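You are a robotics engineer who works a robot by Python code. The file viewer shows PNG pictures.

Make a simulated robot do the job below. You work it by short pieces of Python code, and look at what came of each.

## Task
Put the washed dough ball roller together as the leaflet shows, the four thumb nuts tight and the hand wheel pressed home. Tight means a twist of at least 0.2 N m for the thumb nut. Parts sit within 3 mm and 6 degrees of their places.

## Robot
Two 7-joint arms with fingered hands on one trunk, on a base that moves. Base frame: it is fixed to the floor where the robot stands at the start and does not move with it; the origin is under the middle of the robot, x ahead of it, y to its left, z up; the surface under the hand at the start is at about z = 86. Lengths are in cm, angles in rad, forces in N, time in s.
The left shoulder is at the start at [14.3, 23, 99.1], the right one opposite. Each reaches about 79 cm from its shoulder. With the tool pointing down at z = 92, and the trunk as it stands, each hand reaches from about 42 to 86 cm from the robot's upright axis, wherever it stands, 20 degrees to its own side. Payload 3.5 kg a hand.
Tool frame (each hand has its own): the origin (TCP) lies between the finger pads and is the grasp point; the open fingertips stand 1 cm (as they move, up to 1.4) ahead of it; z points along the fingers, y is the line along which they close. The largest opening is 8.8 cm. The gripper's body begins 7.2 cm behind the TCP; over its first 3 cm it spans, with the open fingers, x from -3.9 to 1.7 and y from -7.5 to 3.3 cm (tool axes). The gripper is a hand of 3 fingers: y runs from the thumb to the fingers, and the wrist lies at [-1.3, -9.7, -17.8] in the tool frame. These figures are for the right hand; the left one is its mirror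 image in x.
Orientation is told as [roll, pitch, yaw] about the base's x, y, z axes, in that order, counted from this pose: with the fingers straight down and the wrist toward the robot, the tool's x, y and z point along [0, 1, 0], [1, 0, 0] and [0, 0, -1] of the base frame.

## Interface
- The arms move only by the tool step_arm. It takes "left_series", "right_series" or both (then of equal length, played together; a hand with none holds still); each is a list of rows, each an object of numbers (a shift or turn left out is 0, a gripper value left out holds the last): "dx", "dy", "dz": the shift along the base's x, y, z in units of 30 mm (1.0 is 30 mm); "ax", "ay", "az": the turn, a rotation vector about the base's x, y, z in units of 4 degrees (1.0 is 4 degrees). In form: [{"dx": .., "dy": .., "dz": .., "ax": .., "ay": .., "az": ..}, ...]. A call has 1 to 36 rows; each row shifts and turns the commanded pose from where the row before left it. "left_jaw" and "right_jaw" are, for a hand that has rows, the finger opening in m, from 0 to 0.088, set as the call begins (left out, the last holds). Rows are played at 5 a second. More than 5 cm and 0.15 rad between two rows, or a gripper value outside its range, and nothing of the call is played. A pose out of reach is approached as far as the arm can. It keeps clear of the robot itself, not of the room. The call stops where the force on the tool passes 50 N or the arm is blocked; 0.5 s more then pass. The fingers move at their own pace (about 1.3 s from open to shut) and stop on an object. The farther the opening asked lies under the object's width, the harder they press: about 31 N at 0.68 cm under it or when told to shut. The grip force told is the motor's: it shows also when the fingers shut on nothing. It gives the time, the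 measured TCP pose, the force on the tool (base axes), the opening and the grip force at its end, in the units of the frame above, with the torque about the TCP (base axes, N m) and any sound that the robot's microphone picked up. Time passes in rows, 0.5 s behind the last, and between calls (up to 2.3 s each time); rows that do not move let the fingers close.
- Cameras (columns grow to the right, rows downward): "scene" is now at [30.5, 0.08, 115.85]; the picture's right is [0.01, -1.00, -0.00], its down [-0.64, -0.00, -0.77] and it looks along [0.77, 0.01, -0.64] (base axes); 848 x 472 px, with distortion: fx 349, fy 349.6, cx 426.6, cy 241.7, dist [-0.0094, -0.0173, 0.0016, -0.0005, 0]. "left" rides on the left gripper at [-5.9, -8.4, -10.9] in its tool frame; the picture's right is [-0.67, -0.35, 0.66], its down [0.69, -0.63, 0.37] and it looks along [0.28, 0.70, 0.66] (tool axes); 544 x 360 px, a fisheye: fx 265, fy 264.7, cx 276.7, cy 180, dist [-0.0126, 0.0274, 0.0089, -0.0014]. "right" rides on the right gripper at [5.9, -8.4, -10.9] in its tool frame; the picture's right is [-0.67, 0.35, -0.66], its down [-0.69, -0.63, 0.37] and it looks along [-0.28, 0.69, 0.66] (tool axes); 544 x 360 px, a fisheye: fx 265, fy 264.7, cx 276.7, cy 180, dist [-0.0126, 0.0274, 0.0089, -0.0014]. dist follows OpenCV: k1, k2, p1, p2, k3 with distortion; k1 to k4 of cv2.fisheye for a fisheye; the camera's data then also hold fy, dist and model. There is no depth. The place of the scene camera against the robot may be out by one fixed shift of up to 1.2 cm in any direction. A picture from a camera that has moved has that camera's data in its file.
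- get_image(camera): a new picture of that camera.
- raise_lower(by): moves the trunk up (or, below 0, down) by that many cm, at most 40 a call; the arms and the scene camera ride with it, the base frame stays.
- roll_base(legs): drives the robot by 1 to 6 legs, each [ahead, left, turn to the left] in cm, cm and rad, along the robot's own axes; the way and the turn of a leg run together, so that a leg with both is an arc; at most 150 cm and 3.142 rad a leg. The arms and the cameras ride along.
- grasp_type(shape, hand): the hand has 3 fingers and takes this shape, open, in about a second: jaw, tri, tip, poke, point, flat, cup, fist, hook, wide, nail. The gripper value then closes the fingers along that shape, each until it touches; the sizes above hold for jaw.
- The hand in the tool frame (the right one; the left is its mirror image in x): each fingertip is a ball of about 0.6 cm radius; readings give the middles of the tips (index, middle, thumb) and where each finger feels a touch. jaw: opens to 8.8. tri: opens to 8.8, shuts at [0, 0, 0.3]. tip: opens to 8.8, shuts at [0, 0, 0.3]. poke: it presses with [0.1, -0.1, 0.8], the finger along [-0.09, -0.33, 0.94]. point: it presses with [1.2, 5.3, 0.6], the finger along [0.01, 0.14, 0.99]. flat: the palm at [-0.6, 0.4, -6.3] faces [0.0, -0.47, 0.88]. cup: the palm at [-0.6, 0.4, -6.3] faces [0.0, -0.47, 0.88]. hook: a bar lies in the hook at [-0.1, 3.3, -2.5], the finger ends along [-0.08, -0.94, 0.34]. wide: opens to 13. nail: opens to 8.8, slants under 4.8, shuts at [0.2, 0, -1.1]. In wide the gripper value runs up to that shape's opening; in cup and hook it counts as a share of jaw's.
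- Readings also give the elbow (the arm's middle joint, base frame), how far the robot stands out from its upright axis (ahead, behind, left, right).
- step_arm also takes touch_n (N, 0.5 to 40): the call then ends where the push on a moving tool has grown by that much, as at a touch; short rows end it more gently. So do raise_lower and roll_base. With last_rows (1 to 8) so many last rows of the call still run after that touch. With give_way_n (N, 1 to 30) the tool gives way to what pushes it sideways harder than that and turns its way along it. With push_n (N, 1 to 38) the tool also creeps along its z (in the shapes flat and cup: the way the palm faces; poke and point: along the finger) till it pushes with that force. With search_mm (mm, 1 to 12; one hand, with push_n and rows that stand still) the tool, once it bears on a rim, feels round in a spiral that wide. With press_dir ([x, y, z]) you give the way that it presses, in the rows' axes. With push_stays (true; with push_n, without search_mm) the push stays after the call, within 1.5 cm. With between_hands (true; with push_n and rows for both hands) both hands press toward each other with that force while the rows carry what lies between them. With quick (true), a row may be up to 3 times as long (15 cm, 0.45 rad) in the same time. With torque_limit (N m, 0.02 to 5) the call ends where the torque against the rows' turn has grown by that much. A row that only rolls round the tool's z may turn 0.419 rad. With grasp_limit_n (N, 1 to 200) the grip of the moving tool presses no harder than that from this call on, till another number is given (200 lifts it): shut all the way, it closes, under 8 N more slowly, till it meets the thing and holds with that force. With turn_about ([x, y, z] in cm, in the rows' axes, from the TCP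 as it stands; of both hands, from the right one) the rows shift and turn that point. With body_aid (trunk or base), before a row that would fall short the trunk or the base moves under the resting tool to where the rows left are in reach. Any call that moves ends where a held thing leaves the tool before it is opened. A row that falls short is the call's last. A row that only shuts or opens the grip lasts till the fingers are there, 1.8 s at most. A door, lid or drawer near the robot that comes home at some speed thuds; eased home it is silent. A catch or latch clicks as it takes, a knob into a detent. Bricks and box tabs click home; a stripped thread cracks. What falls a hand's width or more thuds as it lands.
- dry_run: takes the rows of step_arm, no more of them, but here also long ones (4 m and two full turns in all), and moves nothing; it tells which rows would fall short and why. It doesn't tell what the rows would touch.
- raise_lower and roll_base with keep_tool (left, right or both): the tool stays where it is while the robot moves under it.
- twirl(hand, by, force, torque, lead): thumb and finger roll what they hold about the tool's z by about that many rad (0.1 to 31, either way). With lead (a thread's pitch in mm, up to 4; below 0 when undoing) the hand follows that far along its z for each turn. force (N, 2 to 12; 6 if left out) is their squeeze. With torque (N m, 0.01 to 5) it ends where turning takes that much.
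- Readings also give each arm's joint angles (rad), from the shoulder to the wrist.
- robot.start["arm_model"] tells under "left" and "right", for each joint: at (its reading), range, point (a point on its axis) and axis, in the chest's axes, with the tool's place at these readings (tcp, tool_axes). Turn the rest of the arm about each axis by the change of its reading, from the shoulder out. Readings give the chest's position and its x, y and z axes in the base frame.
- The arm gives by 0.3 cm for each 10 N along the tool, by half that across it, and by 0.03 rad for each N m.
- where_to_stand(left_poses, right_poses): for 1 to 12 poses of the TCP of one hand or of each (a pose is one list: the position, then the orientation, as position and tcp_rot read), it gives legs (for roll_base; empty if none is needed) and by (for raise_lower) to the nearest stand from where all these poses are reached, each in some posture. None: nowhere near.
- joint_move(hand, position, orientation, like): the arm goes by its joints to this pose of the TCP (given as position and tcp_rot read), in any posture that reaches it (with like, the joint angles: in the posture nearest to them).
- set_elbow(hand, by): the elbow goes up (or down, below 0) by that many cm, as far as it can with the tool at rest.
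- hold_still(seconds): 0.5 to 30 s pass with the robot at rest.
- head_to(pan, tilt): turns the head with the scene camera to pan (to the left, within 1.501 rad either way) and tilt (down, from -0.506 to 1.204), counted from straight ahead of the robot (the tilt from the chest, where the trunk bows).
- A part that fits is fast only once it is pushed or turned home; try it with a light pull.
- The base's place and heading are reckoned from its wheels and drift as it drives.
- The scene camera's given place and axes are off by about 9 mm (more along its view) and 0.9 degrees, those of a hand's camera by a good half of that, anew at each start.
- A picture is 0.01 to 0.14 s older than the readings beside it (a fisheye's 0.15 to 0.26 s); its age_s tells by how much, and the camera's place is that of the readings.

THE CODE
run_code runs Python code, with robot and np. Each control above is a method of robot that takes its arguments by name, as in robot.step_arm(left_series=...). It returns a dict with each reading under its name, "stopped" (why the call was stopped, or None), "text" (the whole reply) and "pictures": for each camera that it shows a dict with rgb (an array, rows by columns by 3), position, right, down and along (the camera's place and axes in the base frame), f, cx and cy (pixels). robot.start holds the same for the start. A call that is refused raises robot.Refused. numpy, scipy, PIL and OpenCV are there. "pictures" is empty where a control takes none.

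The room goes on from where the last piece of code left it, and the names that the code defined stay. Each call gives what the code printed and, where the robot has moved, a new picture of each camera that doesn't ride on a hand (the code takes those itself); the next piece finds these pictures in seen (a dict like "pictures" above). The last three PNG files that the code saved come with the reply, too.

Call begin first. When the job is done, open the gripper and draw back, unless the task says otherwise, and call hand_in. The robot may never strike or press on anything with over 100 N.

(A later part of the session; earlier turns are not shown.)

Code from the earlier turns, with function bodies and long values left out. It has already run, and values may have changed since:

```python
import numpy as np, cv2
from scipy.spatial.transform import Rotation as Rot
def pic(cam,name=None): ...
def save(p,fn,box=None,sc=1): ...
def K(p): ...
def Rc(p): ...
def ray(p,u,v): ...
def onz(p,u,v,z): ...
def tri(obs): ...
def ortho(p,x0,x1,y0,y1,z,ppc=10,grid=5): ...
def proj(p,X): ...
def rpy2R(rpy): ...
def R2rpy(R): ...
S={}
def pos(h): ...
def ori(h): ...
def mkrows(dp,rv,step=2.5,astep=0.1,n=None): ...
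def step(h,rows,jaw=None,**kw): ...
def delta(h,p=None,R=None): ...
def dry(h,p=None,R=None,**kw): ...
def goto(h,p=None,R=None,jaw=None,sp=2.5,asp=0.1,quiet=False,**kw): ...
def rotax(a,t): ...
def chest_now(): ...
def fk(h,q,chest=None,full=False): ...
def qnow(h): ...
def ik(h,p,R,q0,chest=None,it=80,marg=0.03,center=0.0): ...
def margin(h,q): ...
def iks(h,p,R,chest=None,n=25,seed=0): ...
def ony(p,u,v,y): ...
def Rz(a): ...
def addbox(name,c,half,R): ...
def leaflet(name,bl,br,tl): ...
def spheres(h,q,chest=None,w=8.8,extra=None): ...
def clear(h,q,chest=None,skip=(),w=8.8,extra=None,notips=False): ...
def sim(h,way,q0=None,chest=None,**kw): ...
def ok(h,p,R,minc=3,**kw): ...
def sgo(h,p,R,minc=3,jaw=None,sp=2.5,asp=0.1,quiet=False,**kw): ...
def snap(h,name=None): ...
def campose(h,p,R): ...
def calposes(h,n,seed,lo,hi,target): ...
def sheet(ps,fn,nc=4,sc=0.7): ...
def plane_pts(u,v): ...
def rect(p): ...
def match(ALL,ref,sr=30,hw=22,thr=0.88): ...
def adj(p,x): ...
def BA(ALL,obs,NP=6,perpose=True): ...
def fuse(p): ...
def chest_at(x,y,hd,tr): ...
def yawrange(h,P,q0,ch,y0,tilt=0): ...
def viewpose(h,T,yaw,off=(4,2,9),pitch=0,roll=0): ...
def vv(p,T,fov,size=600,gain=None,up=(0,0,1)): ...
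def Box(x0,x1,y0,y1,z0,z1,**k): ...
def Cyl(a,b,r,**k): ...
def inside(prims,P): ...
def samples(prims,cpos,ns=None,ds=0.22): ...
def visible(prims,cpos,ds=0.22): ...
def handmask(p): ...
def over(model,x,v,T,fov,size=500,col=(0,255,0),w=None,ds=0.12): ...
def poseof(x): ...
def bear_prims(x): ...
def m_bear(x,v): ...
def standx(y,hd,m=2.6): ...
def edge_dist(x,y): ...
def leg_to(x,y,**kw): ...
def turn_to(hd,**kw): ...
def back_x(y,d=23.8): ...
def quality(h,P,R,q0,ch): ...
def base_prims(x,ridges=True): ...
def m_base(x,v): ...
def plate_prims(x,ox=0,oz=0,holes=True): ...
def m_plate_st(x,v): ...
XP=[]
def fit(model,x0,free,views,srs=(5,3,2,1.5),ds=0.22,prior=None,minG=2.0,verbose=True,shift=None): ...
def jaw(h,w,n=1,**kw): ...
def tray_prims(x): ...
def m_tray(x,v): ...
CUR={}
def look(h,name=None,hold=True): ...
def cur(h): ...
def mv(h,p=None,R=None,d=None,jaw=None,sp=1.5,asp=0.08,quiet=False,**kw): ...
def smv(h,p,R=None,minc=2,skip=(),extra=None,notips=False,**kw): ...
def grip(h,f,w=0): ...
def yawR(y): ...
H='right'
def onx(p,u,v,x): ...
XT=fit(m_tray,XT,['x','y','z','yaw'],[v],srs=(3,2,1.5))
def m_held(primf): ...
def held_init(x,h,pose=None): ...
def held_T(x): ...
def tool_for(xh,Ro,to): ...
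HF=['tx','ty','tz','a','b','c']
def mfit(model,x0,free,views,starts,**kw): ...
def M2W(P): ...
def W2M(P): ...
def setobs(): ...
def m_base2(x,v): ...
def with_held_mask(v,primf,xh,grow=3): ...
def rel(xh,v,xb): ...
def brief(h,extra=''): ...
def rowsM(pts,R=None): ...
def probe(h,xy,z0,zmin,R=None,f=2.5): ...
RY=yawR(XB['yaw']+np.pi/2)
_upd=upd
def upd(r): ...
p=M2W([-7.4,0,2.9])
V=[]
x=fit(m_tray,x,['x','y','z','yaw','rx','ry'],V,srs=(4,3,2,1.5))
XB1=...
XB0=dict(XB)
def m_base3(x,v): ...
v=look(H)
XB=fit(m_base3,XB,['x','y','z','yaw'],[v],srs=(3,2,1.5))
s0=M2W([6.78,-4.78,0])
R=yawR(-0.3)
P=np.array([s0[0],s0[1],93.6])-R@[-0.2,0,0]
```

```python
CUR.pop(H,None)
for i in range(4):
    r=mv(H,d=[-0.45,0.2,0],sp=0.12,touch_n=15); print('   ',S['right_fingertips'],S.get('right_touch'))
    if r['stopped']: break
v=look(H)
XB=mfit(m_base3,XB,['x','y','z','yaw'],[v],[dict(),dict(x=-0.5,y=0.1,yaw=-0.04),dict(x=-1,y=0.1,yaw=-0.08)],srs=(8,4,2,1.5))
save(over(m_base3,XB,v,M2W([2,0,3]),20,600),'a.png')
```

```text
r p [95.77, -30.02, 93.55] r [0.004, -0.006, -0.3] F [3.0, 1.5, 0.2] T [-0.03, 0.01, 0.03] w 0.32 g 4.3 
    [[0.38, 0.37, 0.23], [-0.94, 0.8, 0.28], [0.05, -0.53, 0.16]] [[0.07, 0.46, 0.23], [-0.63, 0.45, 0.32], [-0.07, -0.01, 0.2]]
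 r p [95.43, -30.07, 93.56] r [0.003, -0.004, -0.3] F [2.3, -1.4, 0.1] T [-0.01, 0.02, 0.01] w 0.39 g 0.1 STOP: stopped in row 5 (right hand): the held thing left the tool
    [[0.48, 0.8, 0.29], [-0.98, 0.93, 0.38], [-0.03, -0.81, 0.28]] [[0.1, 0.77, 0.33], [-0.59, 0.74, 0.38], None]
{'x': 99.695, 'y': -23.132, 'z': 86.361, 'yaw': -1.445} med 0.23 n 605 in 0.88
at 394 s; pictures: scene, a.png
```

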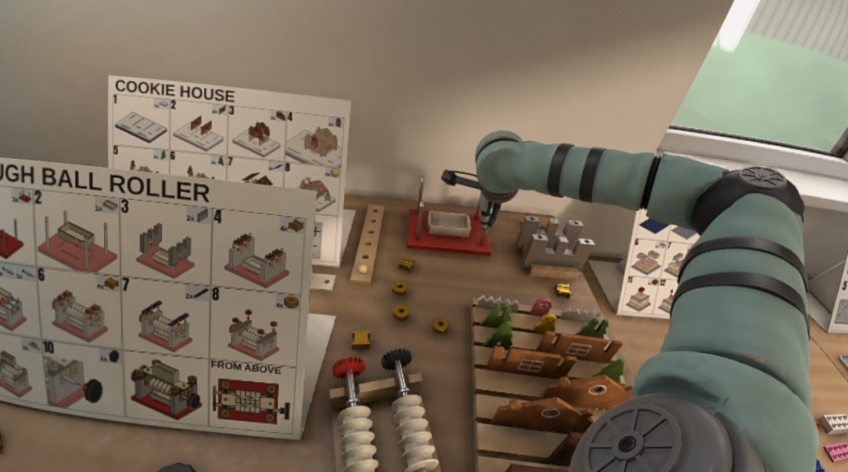

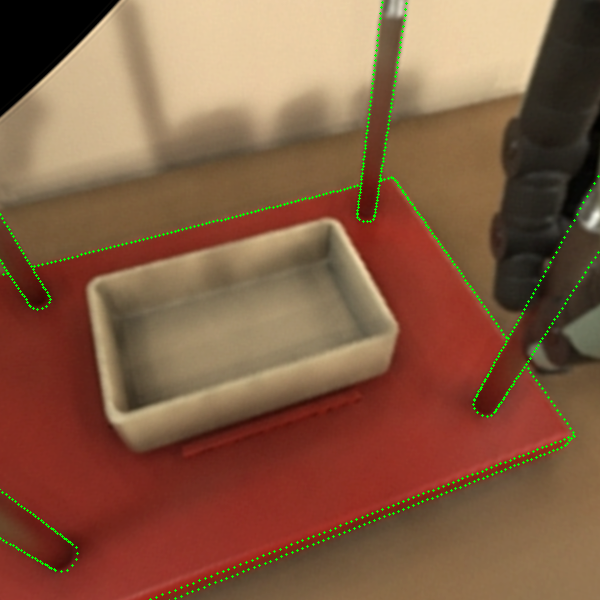

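```python
CUR.pop(H,None)
for i in range(6):
    r=mv(H,d=[-0.4,0.13,0],sp=0.12,touch_n=12,grasp_limit_n=25); print('   ',S['right_fingertips'],S.get('right_touch'))
    if r['stopped'] or np.linalg.norm(S['right_ft_force'])>14: break
v=look(H)
XB=mfit(m_base3,XB,['x','y','z','yaw'],[v],[dict(),dict(x=-0.5,y=0.1,yaw=-0.04),dict(x=-1,y=0.1,yaw=-0.08)],srs=(8,4,2,1.5))
```

```text
r p [95.07, -30.01, 93.43] r [0.004, -0.005, -0.304] F [4.8, -3.7, 0.5] T [-0.01, -0.03, 0.02] w 0.26 g 0.0 
    [[0.52, 0.88, 0.36], [-0.86, 0.71, 0.26], [-0.03, -0.81, 0.28]] [[0.25, 0.85, 0.4], [-0.64, 0.77, 0.21], None]
 r p [94.7, -29.85, 93.59] r [0.003, -0.004, -0.304] F [4.7, -3.2, -1.3] T [-0.03, 0.05, -0.02] w 0.27 g 0.1 
    [[0.51, 0.42, 0.19], [-0.93, 0.83, 0.34], [-0.03, -0.81, 0.28]] [[0.24, 1.3, -1.02], [-0.61, 1.23, 0.08], None]
 r p [94.08, -29.69, 93.57] r [0.004, -0.002, -0.305] F [0.7, -2.3, -0.2] T [0.0, 0.06, -0.04] w 0.31 g 0.0 
    [[0.47, 0.59, 0.35], [-0.91, 0.55, 0.15], [-0.03, -0.81, 0.28]] [[0.18, 2.14, -3.19], [-0.53, 1.74, -0.57], None]
 r p [93.75, -29.53, 93.57] r [0.004, -0.004, -0.305] F [1.1, -3.6, 0.3] T [-0.03, 0.03, -0.07] w 0.27 g 0.1 
    [[0.49, 0.67, 0.27], [-0.93, 0.78, 0.38], [-0.03, -0.81, 0.28]] [[0.28, 2.38, -2.89], [-0.5, 2.21, -0.91], None]
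 r p [93.34, -29.54, 93.49] r [0.007, -0.003, -0.303] F [1.6, -5.6, 0.4] T [0.14, 0.05, -0.09] w 0.28 g 0.0 
    [[0.49, 0.67, 0.27], [-0.84, 0.85, 0.26], [-0.03, -0.81, 0.28]] [None, [-0.35, 2.81, -3.47], None]
 r p [93.01, -29.35, 93.49] r [0.007, -0.002, -0.308] F [0.5, -5.3, 0.6] T [0.14, 0.06, -0.16] w 0.28 g 0.0 
    [[0.49, 0.67, 0.27], [-0.87, 0.6, 0.32], [-0.03, -0.81, 0.28]] [None, [-0.38, 3.1, -3.26], None]
{'x': 99.766, 'y': -23.046, 'z': 86.355, 'yaw': -1.446} med 0.22 n 611 in 0.86
at 403 s; pictures: scene
```

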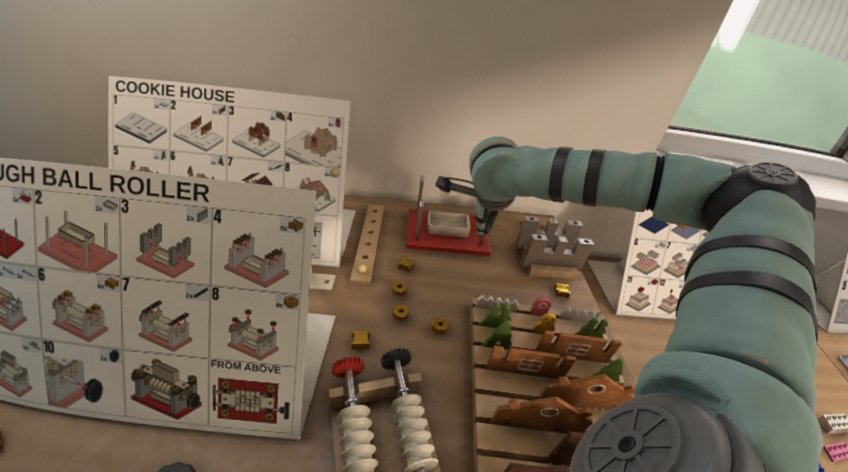

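```python
CUR.pop(H,None)
mv(H,d=[-0.3,-0.4,0],sp=0.15)
mv(H,d=[-0.8,0.1,1.5],sp=0.3,touch_n=6); print(S.get('right_touch'))
mv(H,d=[0,0,6.5],sp=0.6,touch_n=6)
out={}
for shp in ['poke','point','hook']:
    upd(robot.grasp_type(shape=shp,hand=H)); print(shp,S['right_fingertips'],S['right_gripper_width'])
    p=look(H); out[shp]=vv(p,p['tcp'],14,400)
sheet(list(out.values()),'a.png',3,1)
```

```text
r p [92.67, -29.67, 93.67] r [0.006, -0.003, -0.3] F [0.3, 0.1, 0.0] T [-0.01, -0.05, 0.0] w 0.32 g 0.0 
 r p [92.01, -29.47, 95.08] r [0.005, -0.003, -0.301] F [0.5, -0.7, 0.5] T [-0.01, -0.03, 0.0] w 0.32 g 0.0 
None
 r p [91.89, -29.53, 101.48] r [0.005, -0.003, -0.301] F [-0.3, 0.3, 0.4] T [0.01, -0.03, 0.02] w 0.32 g 0.0 
poke [[0.23, -0.3, 0.18], [-0.74, -0.29, -3.67], [1.19, 0.43, -2.94]] 0.0
point [[1.19, 5.25, 0.17], [-0.86, -0.59, -4.28], [1.63, 2.88, -2.34]] 0.0
hook [[0.74, 3.06, -1.29], [-0.9, 3.29, -0.66], [3.94, 4.23, -3.73]] 4.0
at 415 s; pictures: scene, a.png
```

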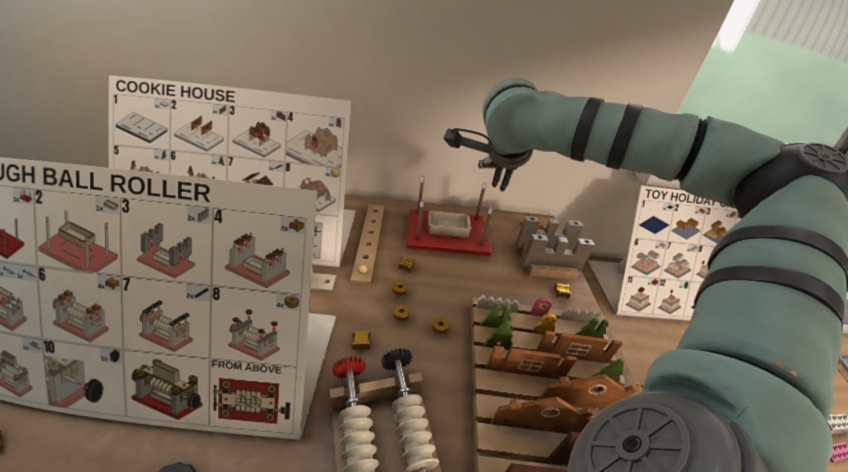

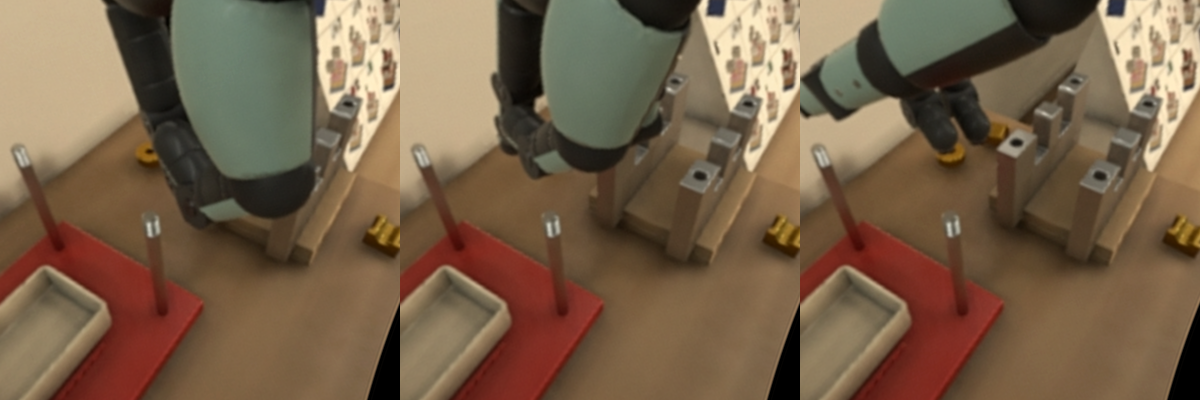

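```python
upd(robot.grasp_type(shape='jaw',hand=H)); jaw(H,4.0)
addbox('plates',[96.5,-44.9,90.1],[3.9,6.2,4.15],Rz(0.13))
R=Rz(-0.35)@rpy2R([0.7,0,0]); s0=M2W([6.78,-4.78,0])
Pc=np.array([s0[0],s0[1],92.0]); P=Pc-R@[-0.2,0,-2.0]
Pa=P-R@[0,0,4.5]
print(P,Pa)
print(sim(H,[(Pa+[0,0,9],R),(Pa,R),(P,R),(P+[-4,2,0],R)],skip=('stud1-1',),w=4)[0])
print(dry(H,Pa+[0,0,9],R))
```

```text
[ 96.3618 -29.0146  90.5992] [ 95.3678 -31.7378  94.0409]
[((8.8, 'stud11', 'tip'), np.float64(0.0), np.float64(0.3)), ((2.1, 'plates', 'hand'), np.float64(0.0), np.float64(0.25)), ((2.0, 'plates', 'hand'), np.float64(0.0), np.float64(0.15)), ((2.2, 'base', 'tip'), np.float64(0.0), np.float64(0.03))]
every row is in reach
right fingertips at the last pose, as now bent (base frame): [[98.1, -32.1, 103.3], [97.7, -33.1, 102.4], [93.1, -30.7, 103.0]]
at 417 s; pictures: scene
```

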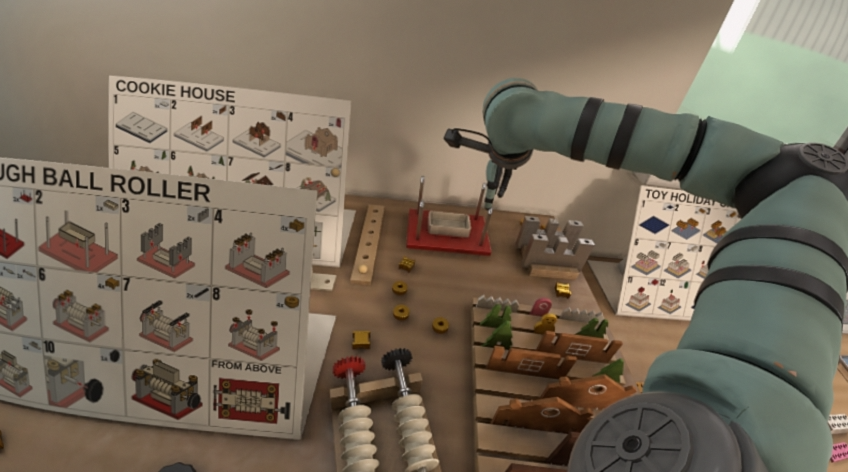

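```python
P=P+[0,0,0.5]
smv(H,P+[0,0,10],R,quiet=True,minc=1)
mv(H,P,sp=0.8,touch_n=3)
jaw(H,1.5,n=3,grasp_limit_n=200); print(S.get('right_touch'))
def trackbase(starts=None,srs=(8,4,2,1.5),model=None):
    global XB
    v=look(H); XB=mfit(model or m_base3,XB,['x','y','z','yaw'],[v],starts or [dict()],srs=srs); setobs(); return v
for i in range(7):
    r=mv(H,d=[-0.46,0.2,0],sp=0.15,touch_n=12); print('   ',S['right_fingertips'],S.get('right_touch'))
    if r['stopped'] or np.linalg.norm(S['right_ft_force'])>15: break
v=trackbase([dict(),dict(x=-0.5,y=0.1,yaw=-0.04),dict(x=-1,y=0.1,yaw=-0.08)])
save(over(m_base3,XB,v,M2W([2,0,3]),24,600),'a.png')
```

```text
r p [96.47, -29.12, 91.07] r [0.697, -0.002, -0.353] F [-0.3, 0.0, -0.7] T [0.02, -0.01, -0.01] w 4.02 g 0.1 
None
 r p [95.99, -28.69, 90.98] r [0.697, -0.002, -0.353] F [0.5, 1.0, -0.4] T [0.01, -0.03, 0.0] w 1.5 g 0.1 
    [[0.45, 1.46, 0.31], [-0.91, 1.31, 0.39], [-0.01, -1.45, 0.19]] None
 r p [95.62, -28.66, 91.13] r [0.697, -0.002, -0.353] F [0.0, -0.6, 0.0] T [-0.01, -0.01, 0.01] w 1.5 g 0.0 
    [[0.45, 1.46, 0.31], [-0.91, 1.31, 0.39], [-0.01, -1.45, 0.19]] None
 r p [95.12, -28.35, 91.12] r [0.697, -0.002, -0.353] F [-0.4, 0.0, 0.2] T [-0.02, 0.03, 0.03] w 1.5 g 0.0 
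    [[0.45, 1.46, 0.31], [-0.91, 1.31, 0.39], [-0.01, -1.45, 0.19]] None
 r p [94.87, -28.36, 91.11] r [0.697, 0.0, -0.351] F [3.1, -0.9, 0.3] T [0.02, 0.03, 0.05] w 1.5 g 0.0 
    [[0.49, 1.37, 0.42], [-0.89, 1.43, 0.41], [-0.01, -1.45, 0.19]] [[0.87, 2.08, -3.7], None, None]
 r p [94.66, -28.17, 91.09] r [0.699, 0.002, -0.351] F [8.3, -3.4, 0.2] T [0.15, 0.22, 0.15] w 1.7 g 0.0 
    [[0.51, 1.37, 0.31], [-1.07, 1.45, 0.29], [-0.01, -1.45, 0.19]] [[0.87, 2.35, -3.54], [-1.38, 2.15, -0.54], None]
 r p [94.17, -27.92, 91.12] r [0.697, 0.004, -0.351] F [6.7, -3.6, 0.3] T [0.1, 0.18, 0.09] w 1.57 g 0.1 
    [[0.51, 1.2, 0.35], [-0.97, 1.31, 0.32], [-0.01, -1.45, 0.19]] [[0.81, 2.17, -3.62], [-1.15, 2.16, -0.9], None]
 r p [93.52, -27.85, 91.02] r [0.697, 0.004, -0.351] F [7.6, -4.1, 0.1] T [0.13, 0.25, 0.14] w 1.57 g 0.1 
    [[0.45, 1.41, 0.4], [-0.85, 1.43, 0.29], [-0.01, -1.45, 0.19]] [[0.84, 2.21, -3.81], None, None]
{'x': 99.121, 'y': -23.042, 'z': 86.322, 'yaw': -1.524} med 0.19 n 551 in 0.78
at 434 s; pictures: scene, a.png
```

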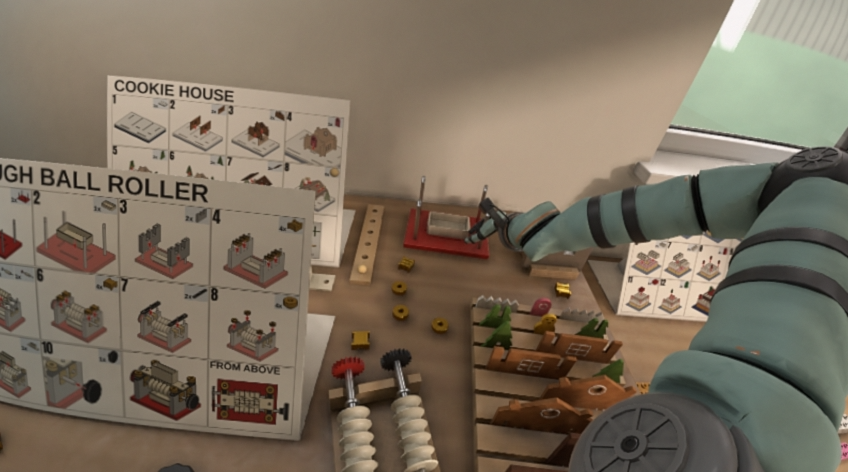

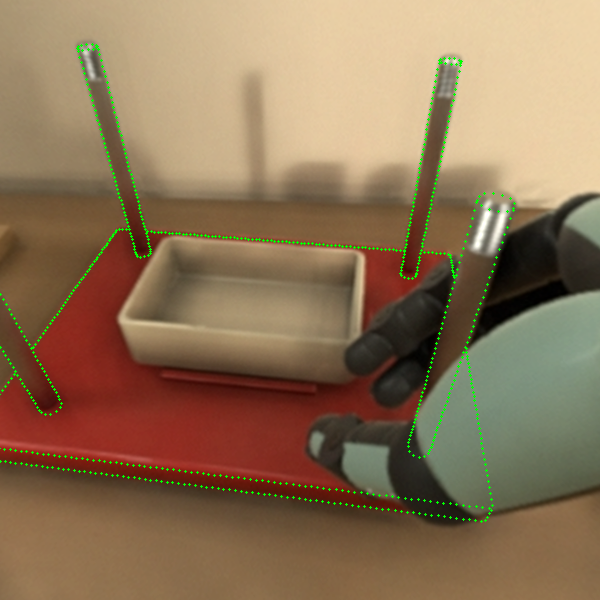

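```python
print(dry(H,cur(H)[0]+[-5,1.8,0]).split('\n')[0])
for i in range(3):
    r=mv(H,d=[-1.35,0.5,0],sp=0.15,touch_n=10); print(S.get('right_touch'))
    XB['x']-=0.7;XB['yaw']-=0.085
    v=trackbase([dict(),dict(x=0.3,yaw=0.03),dict(x=-0.3,yaw=-0.02)])
    if r['stopped']: break
save(over(m_base3,XB,v,M2W([2,0,3]),24,600),'a.png'); print(XB['x']-XB0['x'],XB['y']-XB0['y'],XB['yaw']-XB0['yaw'])
```

```text
every row is in reach
 r p [92.5, -27.38, 90.98] r [0.701, 0.006, -0.352] F [7.9, -4.4, 0.3] T [0.13, 0.28, 0.13] w 1.44 g 0.0 
[[0.81, 2.09, -3.72], None, None]
{'x': 98.492, 'y': -22.985, 'z': 86.249, 'yaw': -1.62} med 0.21 n 555 in 0.75
 r p [90.94, -26.72, 91.05] r [0.699, 0.005, -0.35] F [7.6, -4.5, -0.6] T [0.16, 0.28, 0.12] w 1.55 g 0.0 
[[0.81, 2.25, -3.73], [-1.14, 2.11, -0.79], None]
{'x': 97.716, 'y': -22.88, 'z': 86.267, 'yaw': -1.718} med 0.21 n 533 in 0.74
 r p [89.76, -26.22, 91.05] r [0.697, 0.005, -0.349] F [9.7, -2.4, -0.5] T [0.11, 0.23, 0.16] w 1.53 g 0.1 
[[0.82, 2.19, -3.57], [-1.38, 1.83, -0.49], None]
{'x': 97.005, 'y': -22.888, 'z': 86.356, 'yaw': -1.807} med 0.25 n 515 in 0.71
-2.699386398746171 0.18012613631405827 -0.3607414366296302
at 443 s; pictures: scene, a.png
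```

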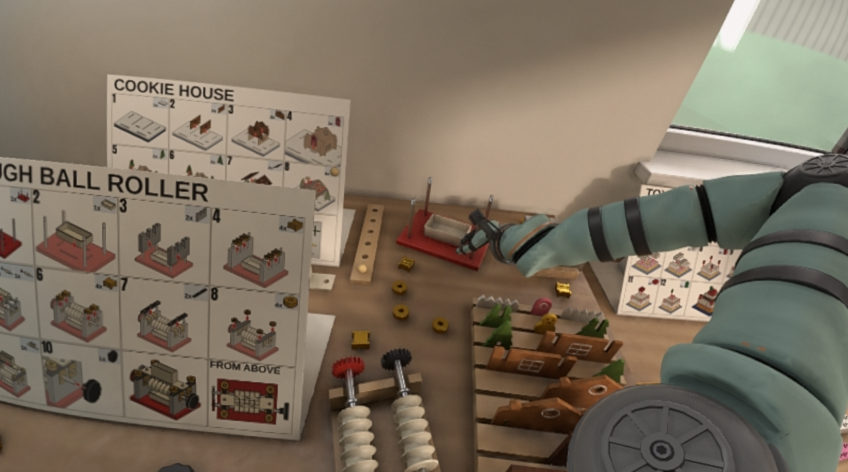

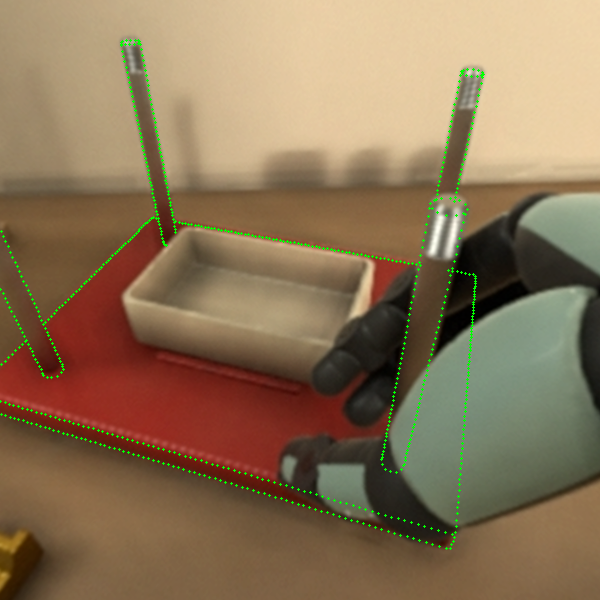

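```python
r=mv(H,d=[-1.15,-0.2,0],sp=0.15,touch_n=10); print(S.get('right_touch'))
mv(H,d=[1.6,-0.4,0],sp=0.4,jaw=4)
mv(H,d=[0,0,10],sp=0.8,touch_n=4)
XB['x']-=0.9;XB['yaw']-=0.04; setobs()
upd(robot.grasp_type(shape='tri',hand=H)); jaw(H,6)
V=[]
for P,y in (([91,-26,103],0.0),([95,-28,103],0.8),([91,-21,103],-0.7)):
    smv(H,P,yawR(y),quiet=True,sp=2.5); V.append(look(H))
XB=mfit(m_base3,XB,['x','y','z','yaw'],V,[dict()],srs=(8,4,2,1.5)); setobs()
print(XB['x']-XB0['x'],XB['y']-XB0['y'],XB['yaw']-XB0['yaw'])
x=fit(m_tray,dict(XT,x=XB['x'],y=XB['y'],z=87.8,yaw=XB['yaw']),['x','y','z','yaw'],V,srs=(4,3,2,1.5)); print(W2M([x['x'],x['y'],x['z']]))
for P,yw in ((M2W([-6.8,2,8]),XB['yaw']+np.pi),(M2W([-6.8,0,21.5]),XB['yaw']+np.pi)):
    print(P,yw,dry(H,P,[0,0,yw]).split('\n')[0])
```

```text
r p [88.81, -26.13, 91.06] r [0.7, 0.002, -0.344] F [10.9, 3.3, 0.6] T [0.02, 0.18, 0.28] w 1.54 g 0.0 
[[0.8, 2.2, -3.35], [-1.09, 1.98, -0.42], None]
 r p [90.02, -26.53, 91.04] r [0.697, -0.003, -0.353] F [0.1, -0.4, 0.2] T [0.01, -0.01, 0.04] w 4.05 g 0.1 
 r p [89.97, -26.7, 101.12] r [0.697, -0.004, -0.353] F [-1.0, -0.5, 0.3] T [0.04, 0.03, 0.0] w 4.05 g 0.1 
{'x': 96.456, 'y': -23.063, 'z': 86.372, 'yaw': -1.877} med 0.25 n 2074 in 0.83
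-3.248316582854386 0.0054617078144190145 -0.43053119416756047
{'x': 96.537, 'y': -23.067, 'z': 87.801, 'yaw': -1.877} med 0.24 n 1161 in 0.82 maxshift 0.08
[-0.0205  0.0785  1.4293]
[100.4112 -17.1808  94.372 ] 1.2649298948672283 every row is in reach
[ 98.5041 -16.5785 107.872 ] 1.2649298948672283 every row is in reach
at 463 s; pictures: scene
```

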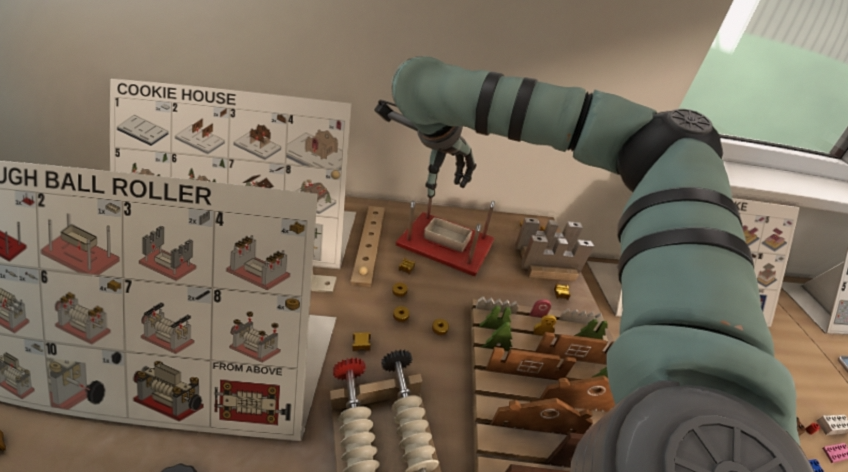

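```python
PD=dict(PT=1.58,PL=12.28,PH=8.2,AY=2.0,SW=2.3,SD=3.03,HY=4.785,HR=0.46)
for x in XP: x.update(PD)
x=XP[1]; R=yawR(x['yaw'])
smv(H,[93,-35,103],R,quiet=True,sp=2.5,jaw=3.2)
smv(H,[x['x'],x['y'],103],R,quiet=True,sp=2.5)
smv(H,[x['x'],x['y'],96.5],R,minc=0.5)
v=look(H)
XP[1]=x=fit(m_plate_st,x,['x','y','z','yaw'],[v],srs=(3,2,1.5),ds=0.15)
save(over(m_plate_st,x,v,[x['x'],x['y'],92],17,700),'a.png'); print(v['tcp'],v['tips'])
```

```text
r p [93.56, -45.25, 96.32] r [-0.006, 0.0, 0.123] F [0.3, 0.8, -0.2] T [0.0, 0.01, -0.03] w 3.1 g 0.0 
{'x': 93.429, 'y': -45.347, 'z': 85.957, 'yaw': 0.124} med 0.33 n 401 in 0.78 
[ 93.3962 -45.1465  96.3995] [[0.75, 2.25, 0.33], [-0.65, 2.2, 0.27], [-0.08, -2.36, 0.31]]
at 469 s; pictures: scene, a.png
```

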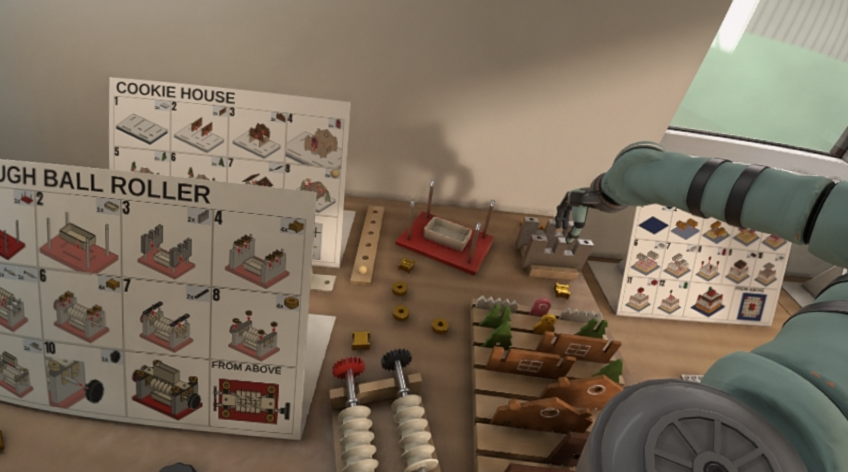

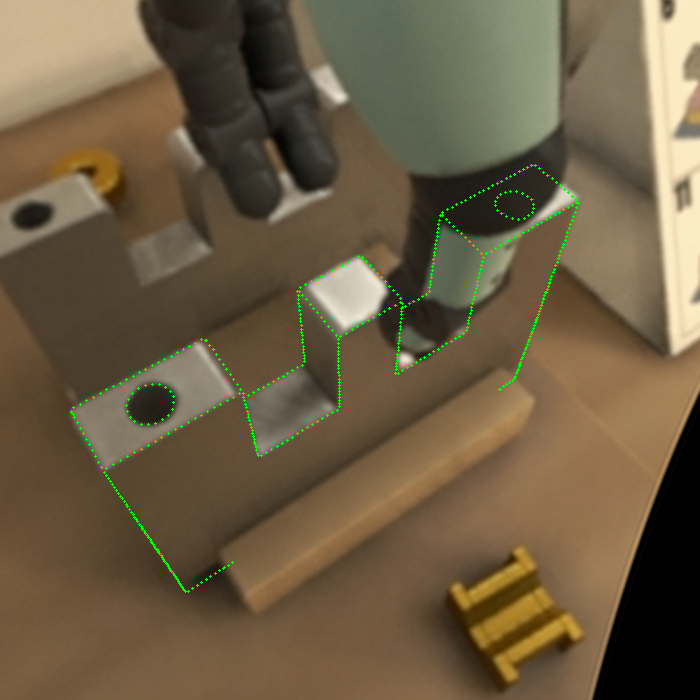

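```python
R=yawR(x['yaw']); P=np.array([x['x'],x['y'],90.85])+R@[0,0.1,0]
mv(H,P+[0,0,4.5],R,quiet=True)
r=mv(H,P,sp=0.5,touch_n=3); print(S.get('right_touch'))
if not r['stopped']:
    grip(H,12); print(S['right_mean force'],S.get('right_touch'))
    grip(H,25); print(S['right_mean force'],S.get('right_touch'))
```

```text
r p [93.5, -45.34, 90.88] r [0.004, 0.0, 0.123] F [-0.1, 0.0, -0.2] T [-0.01, 0.01, 0.02] w 3.1 g 0.0 
None
 r p [93.46, -45.37, 90.88] r [0.004, 0.0, 0.123] F [1.6, -0.5, 0.5] T [-0.03, 0.02, -0.02] w 1.09 g 12.2 
   tips [[0.71, 1.07, 0.31], [-0.59, 1.06, 0.37], [0.04, -1.21, 0.19]]
[0.55, -0.26, 0.13] [[0.74, 0.74, 0.24], [-0.77, 0.79, 0.45], [-0.01, -0.87, 0.27]]
 r p [93.47, -45.38, 90.87] r [0.004, 0.0, 0.121] F [1.0, -1.3, 0.2] T [-0.04, -0.02, -0.01] w 0.84 g 24.9 
   tips [[0.66, 1.06, 0.28], [-0.45, 1.06, 0.32], [0.11, -1.2, 0.24]]
[0.63, -1.07, 0.41] [[0.64, 0.74, 0.33], [-0.43, 0.7, 0.28], [0.03, -0.95, 0.21]]
at 476 s; pictures: scene
```

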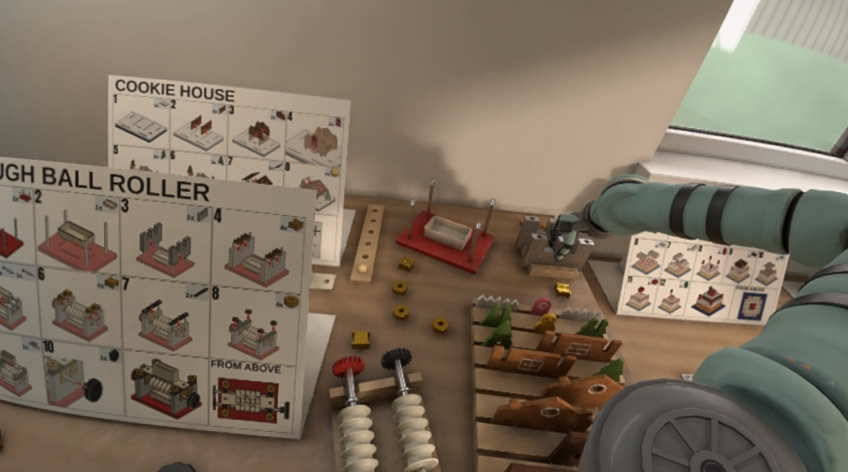

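```python
HPl=held_init(XP[1],H)
mv(H,d=[0,0,1.0],sp=0.25); mv(H,d=[0,0,3],sp=0.5)
mv(H,d=[0,0,6.5],sp=1)
v=look(H); print(S['right_mean force'],S['right_ft_torque'],S.get('right_touch'))
HPl=mfit(m_held(plate_prims),HPl,HF,[v],[dict(),dict(ty=-0.15),dict(ty=-.15,a=.03),dict(ty=-.15,a=-.03)],srs=(4,2,1.5),ds=0.15); print(HPl['_sd'],Rot.from_matrix(HPl['R0']).as_rotvec())
save(over(m_held(plate_prims),HPl,v,v['tcp'],17,700),'a.png')
```

```text
r p [93.54, -45.33, 91.74] r [0.004, 0.0, 0.123] F [-0.3, -0.4, -3.1] T [-0.01, -0.04, 0.03] w 0.83 g 25.0 
 r p [93.49, -45.28, 94.81] r [0.004, 0.0, 0.123] F [0.8, 1.5, -3.2] T [-0.02, 0.01, -0.02] w 0.83 g 24.8 
 r p [93.49, -45.3, 101.24] r [0.004, 0.0, 0.121] F [0.1, 0.4, -2.3] T [0.02, 0.0, 0.0] w 0.77 g 25.1 
[-0.2, 0.1, -2.85] [0.02, 0.01, 0.0] [[0.8, 0.68, 0.27], [-0.7, 0.72, 0.28], [0.07, -0.89, 0.3]]
{'tx': -0.055, 'ty': -0.076, 'tz': 4.947, 'a': -0.009, 'b': -0.025, 'c': 0.031} med 0.29 n 413 in 0.75
{'tx': 0.022, 'ty': 0.029, 'tz': 0.019, 'a': 0.004, 'b': 0.003, 'c': 0.003} [2.2214 2.2214 0.    ]
at 481 s; pictures: scene, a.png
```

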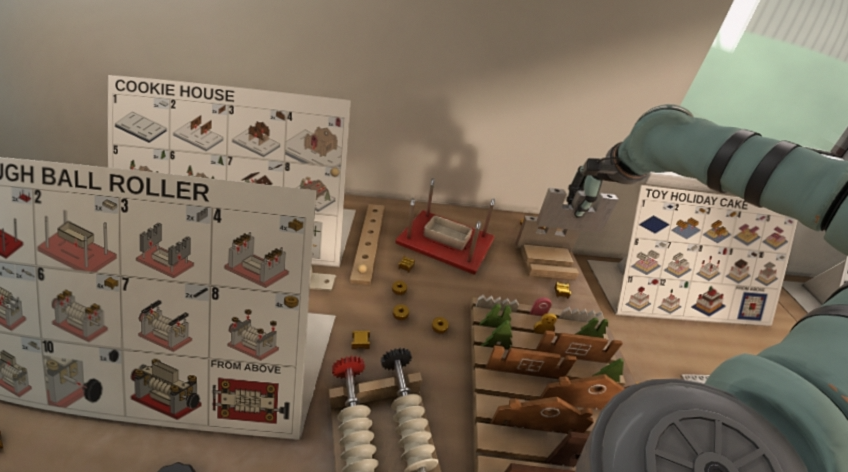

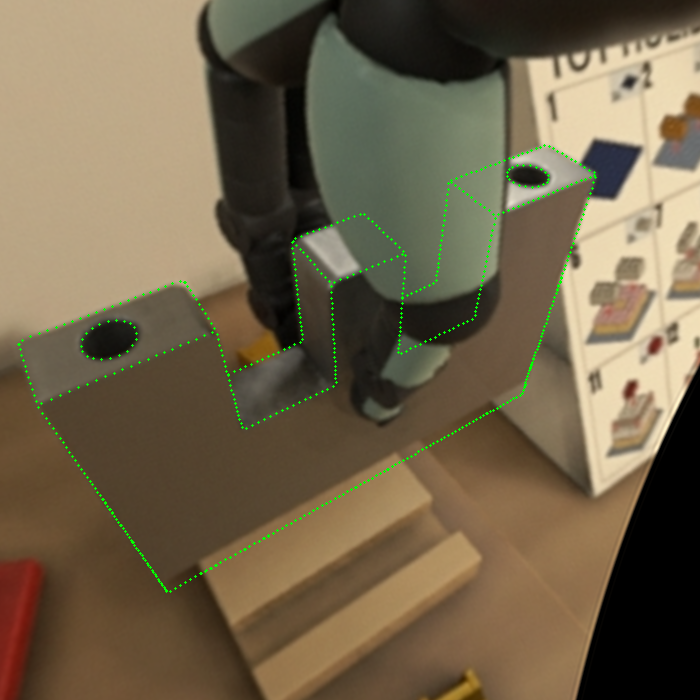

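```python
x=dict(HPl);x['PH']-=0.35;x['tz']-=0.35
HPl=fit(m_held(plate_prims),x,HF+['PH','SW','SD','AY','PL','PT'],[v],srs=(3,2,1.5),ds=0.15,prior=dict(ty=0.05,PL=0.05,PT=0.03))
w1=over(m_held(plate_prims),HPl,v,v['tcp'],17,700)
RM=poseof(XB)[0]
# plate frame in machine: local x (thickness) = -X machine so that tool yaw is about 1.27
Rpl=RM@Rz(np.pi)
P,R=tool_for(HPl,Rpl,M2W([-6.78,0,XB['SH']+1.2])); print(P,R2rpy(R))
EX=[[sx,0,z,1.0] for sx in(-5.3,0,5.3) for z in(-2.4,3.8)]
smv(H,[93,-42,104],yawR(0.2),quiet=True,extra=EX,minc=0.5)
smv(H,[95,-30,105],yawR(0.9),quiet=True,extra=EX,minc=1)
smv(H,P+[0,0,1],R,extra=EX,minc=1)
v=look(H)
HPl=fit(m_held(plate_prims),HPl,HF,[v],srs=(3,2,1.5),ds=0.15)
XB1=fit(m_base3,XB,['x','y','z','yaw'],[with_held_mask(v,plate_prims,HPl)],srs=(3,2,1.5)); print(XB1['_sd']); rel(HPl,v,XB1)
w=over(m_base3,XB1,v,M2W([-6,0,11]),22,700); w=over(m_held(plate_prims),HPl,v,None,22,w=w,col=(0,0,255)); sheet([w1,w],'a.png',2,1)
```

```text
{'tx': -0.037, 'ty': -0.087, 'tz': 4.256, 'a': -0.009, 'b': -0.025, 'c': 0.03, 'PH': 7.514, 'SW': 2.267, 'SD': 3.07, 'AY': 2.047, 'PL': 12.289, 'PT': 1.563} med 0.17 n 452 in 0.86 
[ 98.5985 -16.4956 102.5343] [0.0248 0.009  1.2951]
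 r p [98.49, -16.61, 103.61] r [0.022, 0.007, 1.299] F [-0.4, 0.1, -3.2] T [-0.03, -0.03, -0.03] w 0.77 g 25.1 
{'tx': -0.047, 'ty': -0.116, 'tz': 4.252, 'a': -0.013, 'b': -0.026, 'c': 0.036} med 0.21 n 464 in 0.88 
{'x': 96.5, 'y': -23.184, 'z': 86.649, 'yaw': -1.876} med 0.31 n 409 in 0.76 
{'x': 0.013, 'y': 0.023, 'z': 0.055, 'yaw': 0.002}
in machine frame [-6.73 -0.09 12.8 ] [ 0.006 -0.005  3.138]
at 487 s; pictures: scene, a.png
```

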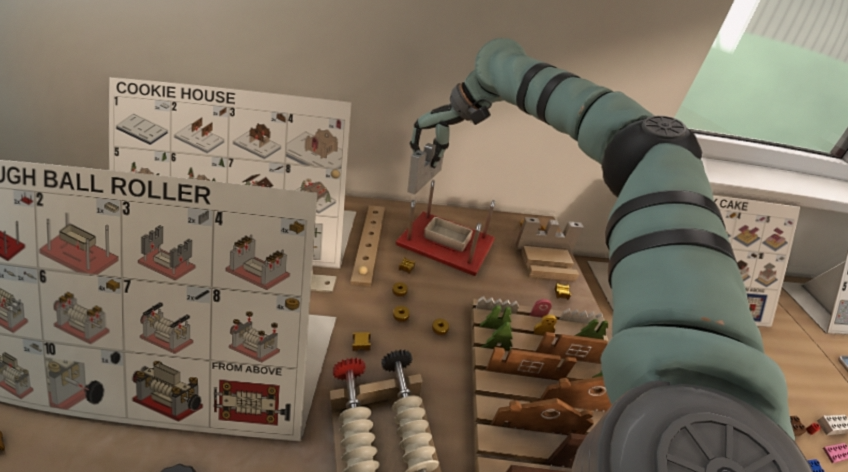

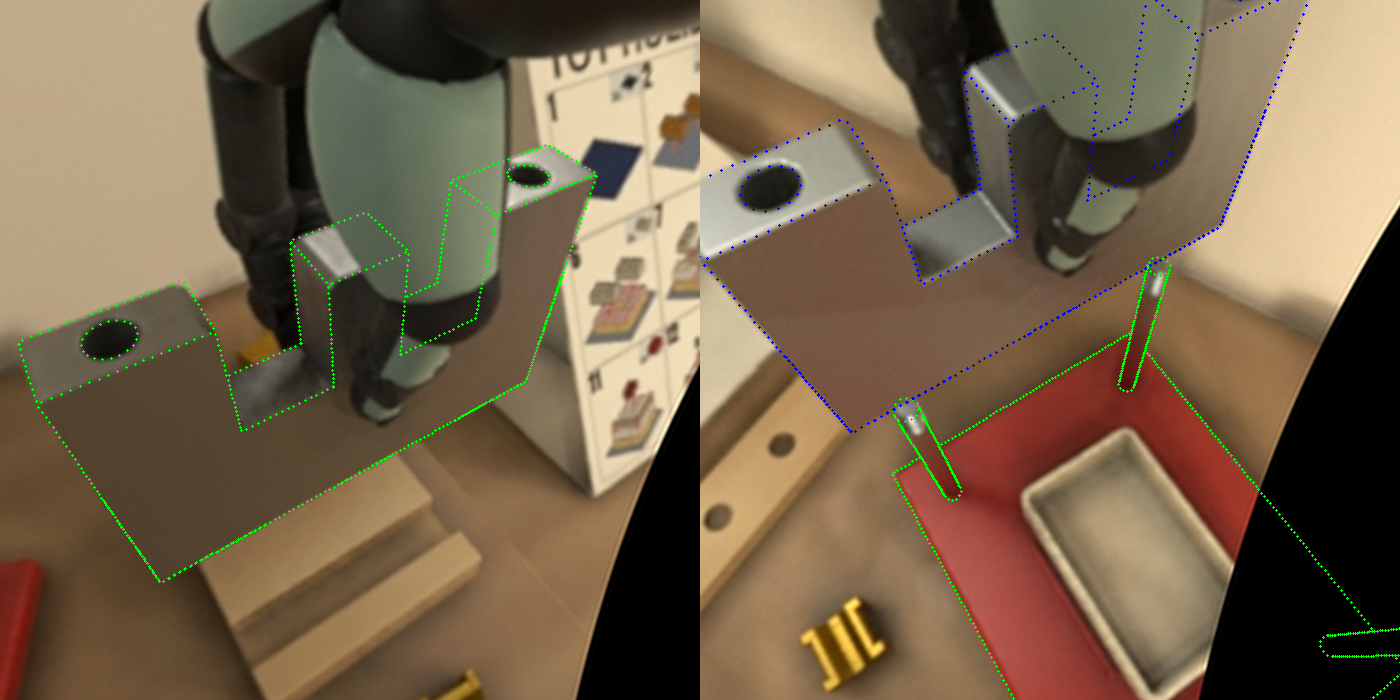

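```python
PD.update(PH=7.5,SW=2.25,SD=3.05,AY=2.03); HPl.update(PD); HPl['tz']-=0.014
def align(primf,xh,mmodel,Rloc,tloc,dz,ds=0.15,hp=None,free=HF):
    global XB
    v=look(H)
    xh=fit(m_held(primf),xh,free,[v],srs=(3,2,1.5),ds=ds,prior=hp)
    XB=fit(mmodel,dict(XB,z=ZB),['x','y','z','yaw'],[with_held_mask(v,primf,xh)],srs=(3,2,1.5),prior=dict(z=0.04)); rel(xh,v,XB)
    P,R=tool_for(xh,poseof(XB)[0]@Rloc,M2W(tloc)); 
    if dz is not None: mv(H,P+[0,0,dz],R,sp=0.5,quiet=True)
    return xh,v,P,R
ZB=86.38
HPl,v,P,R=align(plate_prims,HPl,m_base3,Rz(np.pi),[-6.78,0,XB['SH']],1.2)
HPl,v,P,R=align(plate_prims,HPl,m_base3,Rz(np.pi),[-6.78,0,XB['SH']],0.4)
r=mv(H,P+[0,0,-1.5],R,sp=0.12,touch_n=3); print(P)
```

```text
{'tx': -0.025, 'ty': -0.048, 'tz': 4.22, 'a': -0.031, 'b': -0.014, 'c': 0.059} med 0.19 n 466 in 0.86 
{'x': 96.519, 'y': -23.118, 'z': 86.398, 'yaw': -1.878} med 0.29 n 425 in 0.75 
in machine frame [-6.73 -0.12 13.09] [0.035 0.014 3.116]
{'tx': -0.027, 'ty': -0.038, 'tz': 4.222, 'a': -0.032, 'b': -0.015, 'c': 0.061} med 0.21 n 463 in 0.87 
{'x': 96.532, 'y': -23.065, 'z': 86.393, 'yaw': -1.878} med 0.30 n 410 in 0.75 
in machine frame [-6.76 -0.04 11.75] [0.004 0.007 3.14 ]
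 r p [98.58, -16.35, 100.1] r [0.01, 0.034, 1.324] F [0.2, 0.0, -3.2] T [0.01, 0.02, -0.03] w 0.83 g 24.6 STOP: stopped in row 16 (right hand): the force on the tool changed by as much as was asked
[ 98.6618 -16.445  101.3193]
at 494 s; pictures: scene
```

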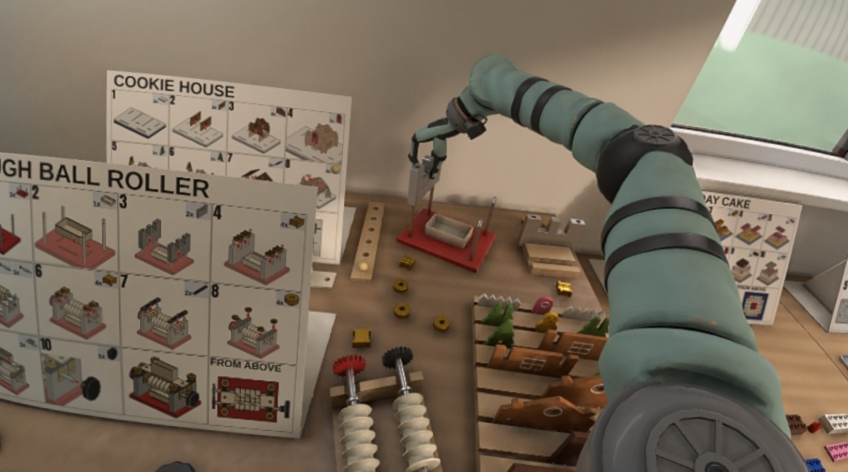

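```python
HPl,v,P,R=align(plate_prims,HPl,m_base3,Rz(np.pi),[-6.78,0,XB['SH']],None); print(S['right_mean force'],S['trunk travel left (down, up)'],qnow(H))
w=over(m_base3,XB,v,M2W([-6,0,10]),22,700); w=over(m_held(plate_prims),HPl,v,None,22,w=w,col=(0,0,255)); save(w,'a.png')
```

```text
{'tx': -0.023, 'ty': -0.063, 'tz': 4.237, 'a': -0.026, 'b': -0.006, 'c': 0.053} med 0.20 n 470 in 0.87 
{'x': 96.486, 'y': -22.914, 'z': 86.396, 'yaw': -1.876} med 0.32 n 342 in 0.73 
in machine frame [-6.77  0.03  9.54] [ 0.013 -0.004 -3.136]
[0.09, 0.22, -2.73] [-19.0, 26.4] [ 1.616  1.506 -1.51   0.965  2.623 -1.274 -0.4  ]
at 495 s; pictures: scene, a.png
```

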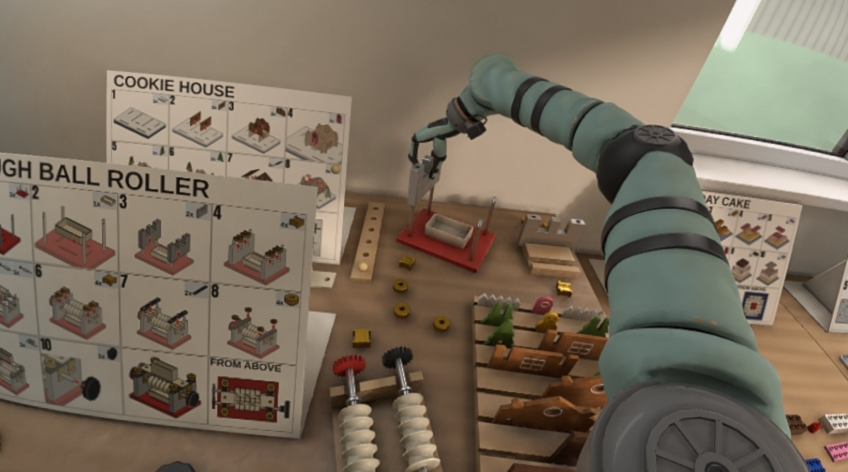

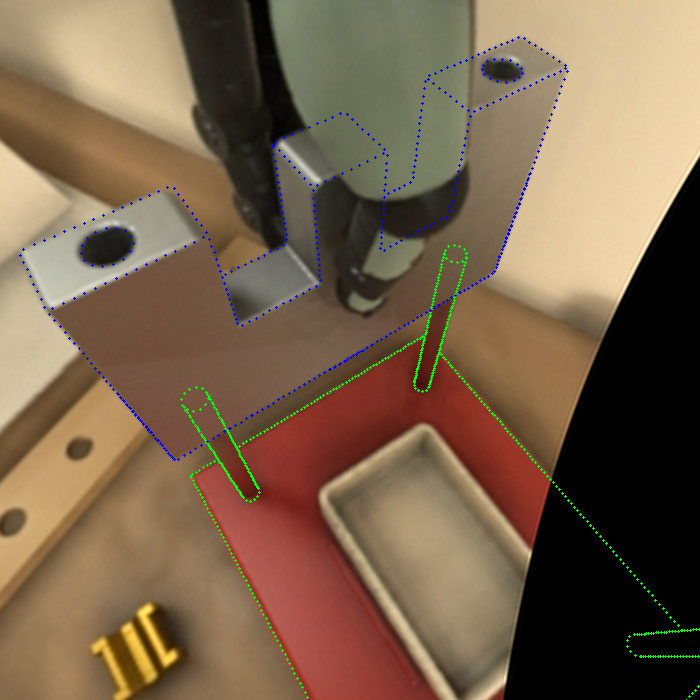

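```python
P,R=tool_for(HPl,poseof(XB)[0]@Rz(np.pi),M2W([-6.78,0,1.27]))
print(dry(H,P,R).split('\n')[0])
r=mv(H,P+[0,0,5],R,sp=0.25,touch_n=6)
if not r['stopped']: r=mv(H,P+[0,0,0.8],R,sp=0.3,touch_n=6)
if not r['stopped']: r=mv(H,P+[0,0,-0.6],R,sp=0.12,touch_n=6)
print(P)
HPl,v,P,R=align(plate_prims,HPl,m_base3,Rz(np.pi),[-6.78,0,XB['SH']],None); print(S['right_mean force'])
save(vv(v,M2W([-6,0,5]),20,600),'a.png')
```

```text
every row is in reach
 r p [98.67, -16.44, 100.07] r [0.01, 0.033, 1.321] F [2.4, 0.0, -1.9] T [0.04, 0.02, -0.06] w 0.83 g 24.4 STOP: stopped in row 3 (right hand): the force on the tool changed by as much as was asked
[ 98.5761 -16.2821  91.9007]
{'tx': 0.077, 'ty': -0.018, 'tz': 4.228, 'a': -0.037, 'b': 0.029, 'c': 0.051} med 0.20 n 469 in 0.91 
{'x': 96.43, 'y': -23.002, 'z': 86.397, 'yaw': -1.878} med 0.28 n 339 in 0.79 
in machine frame [-6.77 -0.04  9.38] [-0.002 -0.061 -3.135]
[2.75, -0.37, -1.45]
at 496 s; pictures: scene, a.png
```

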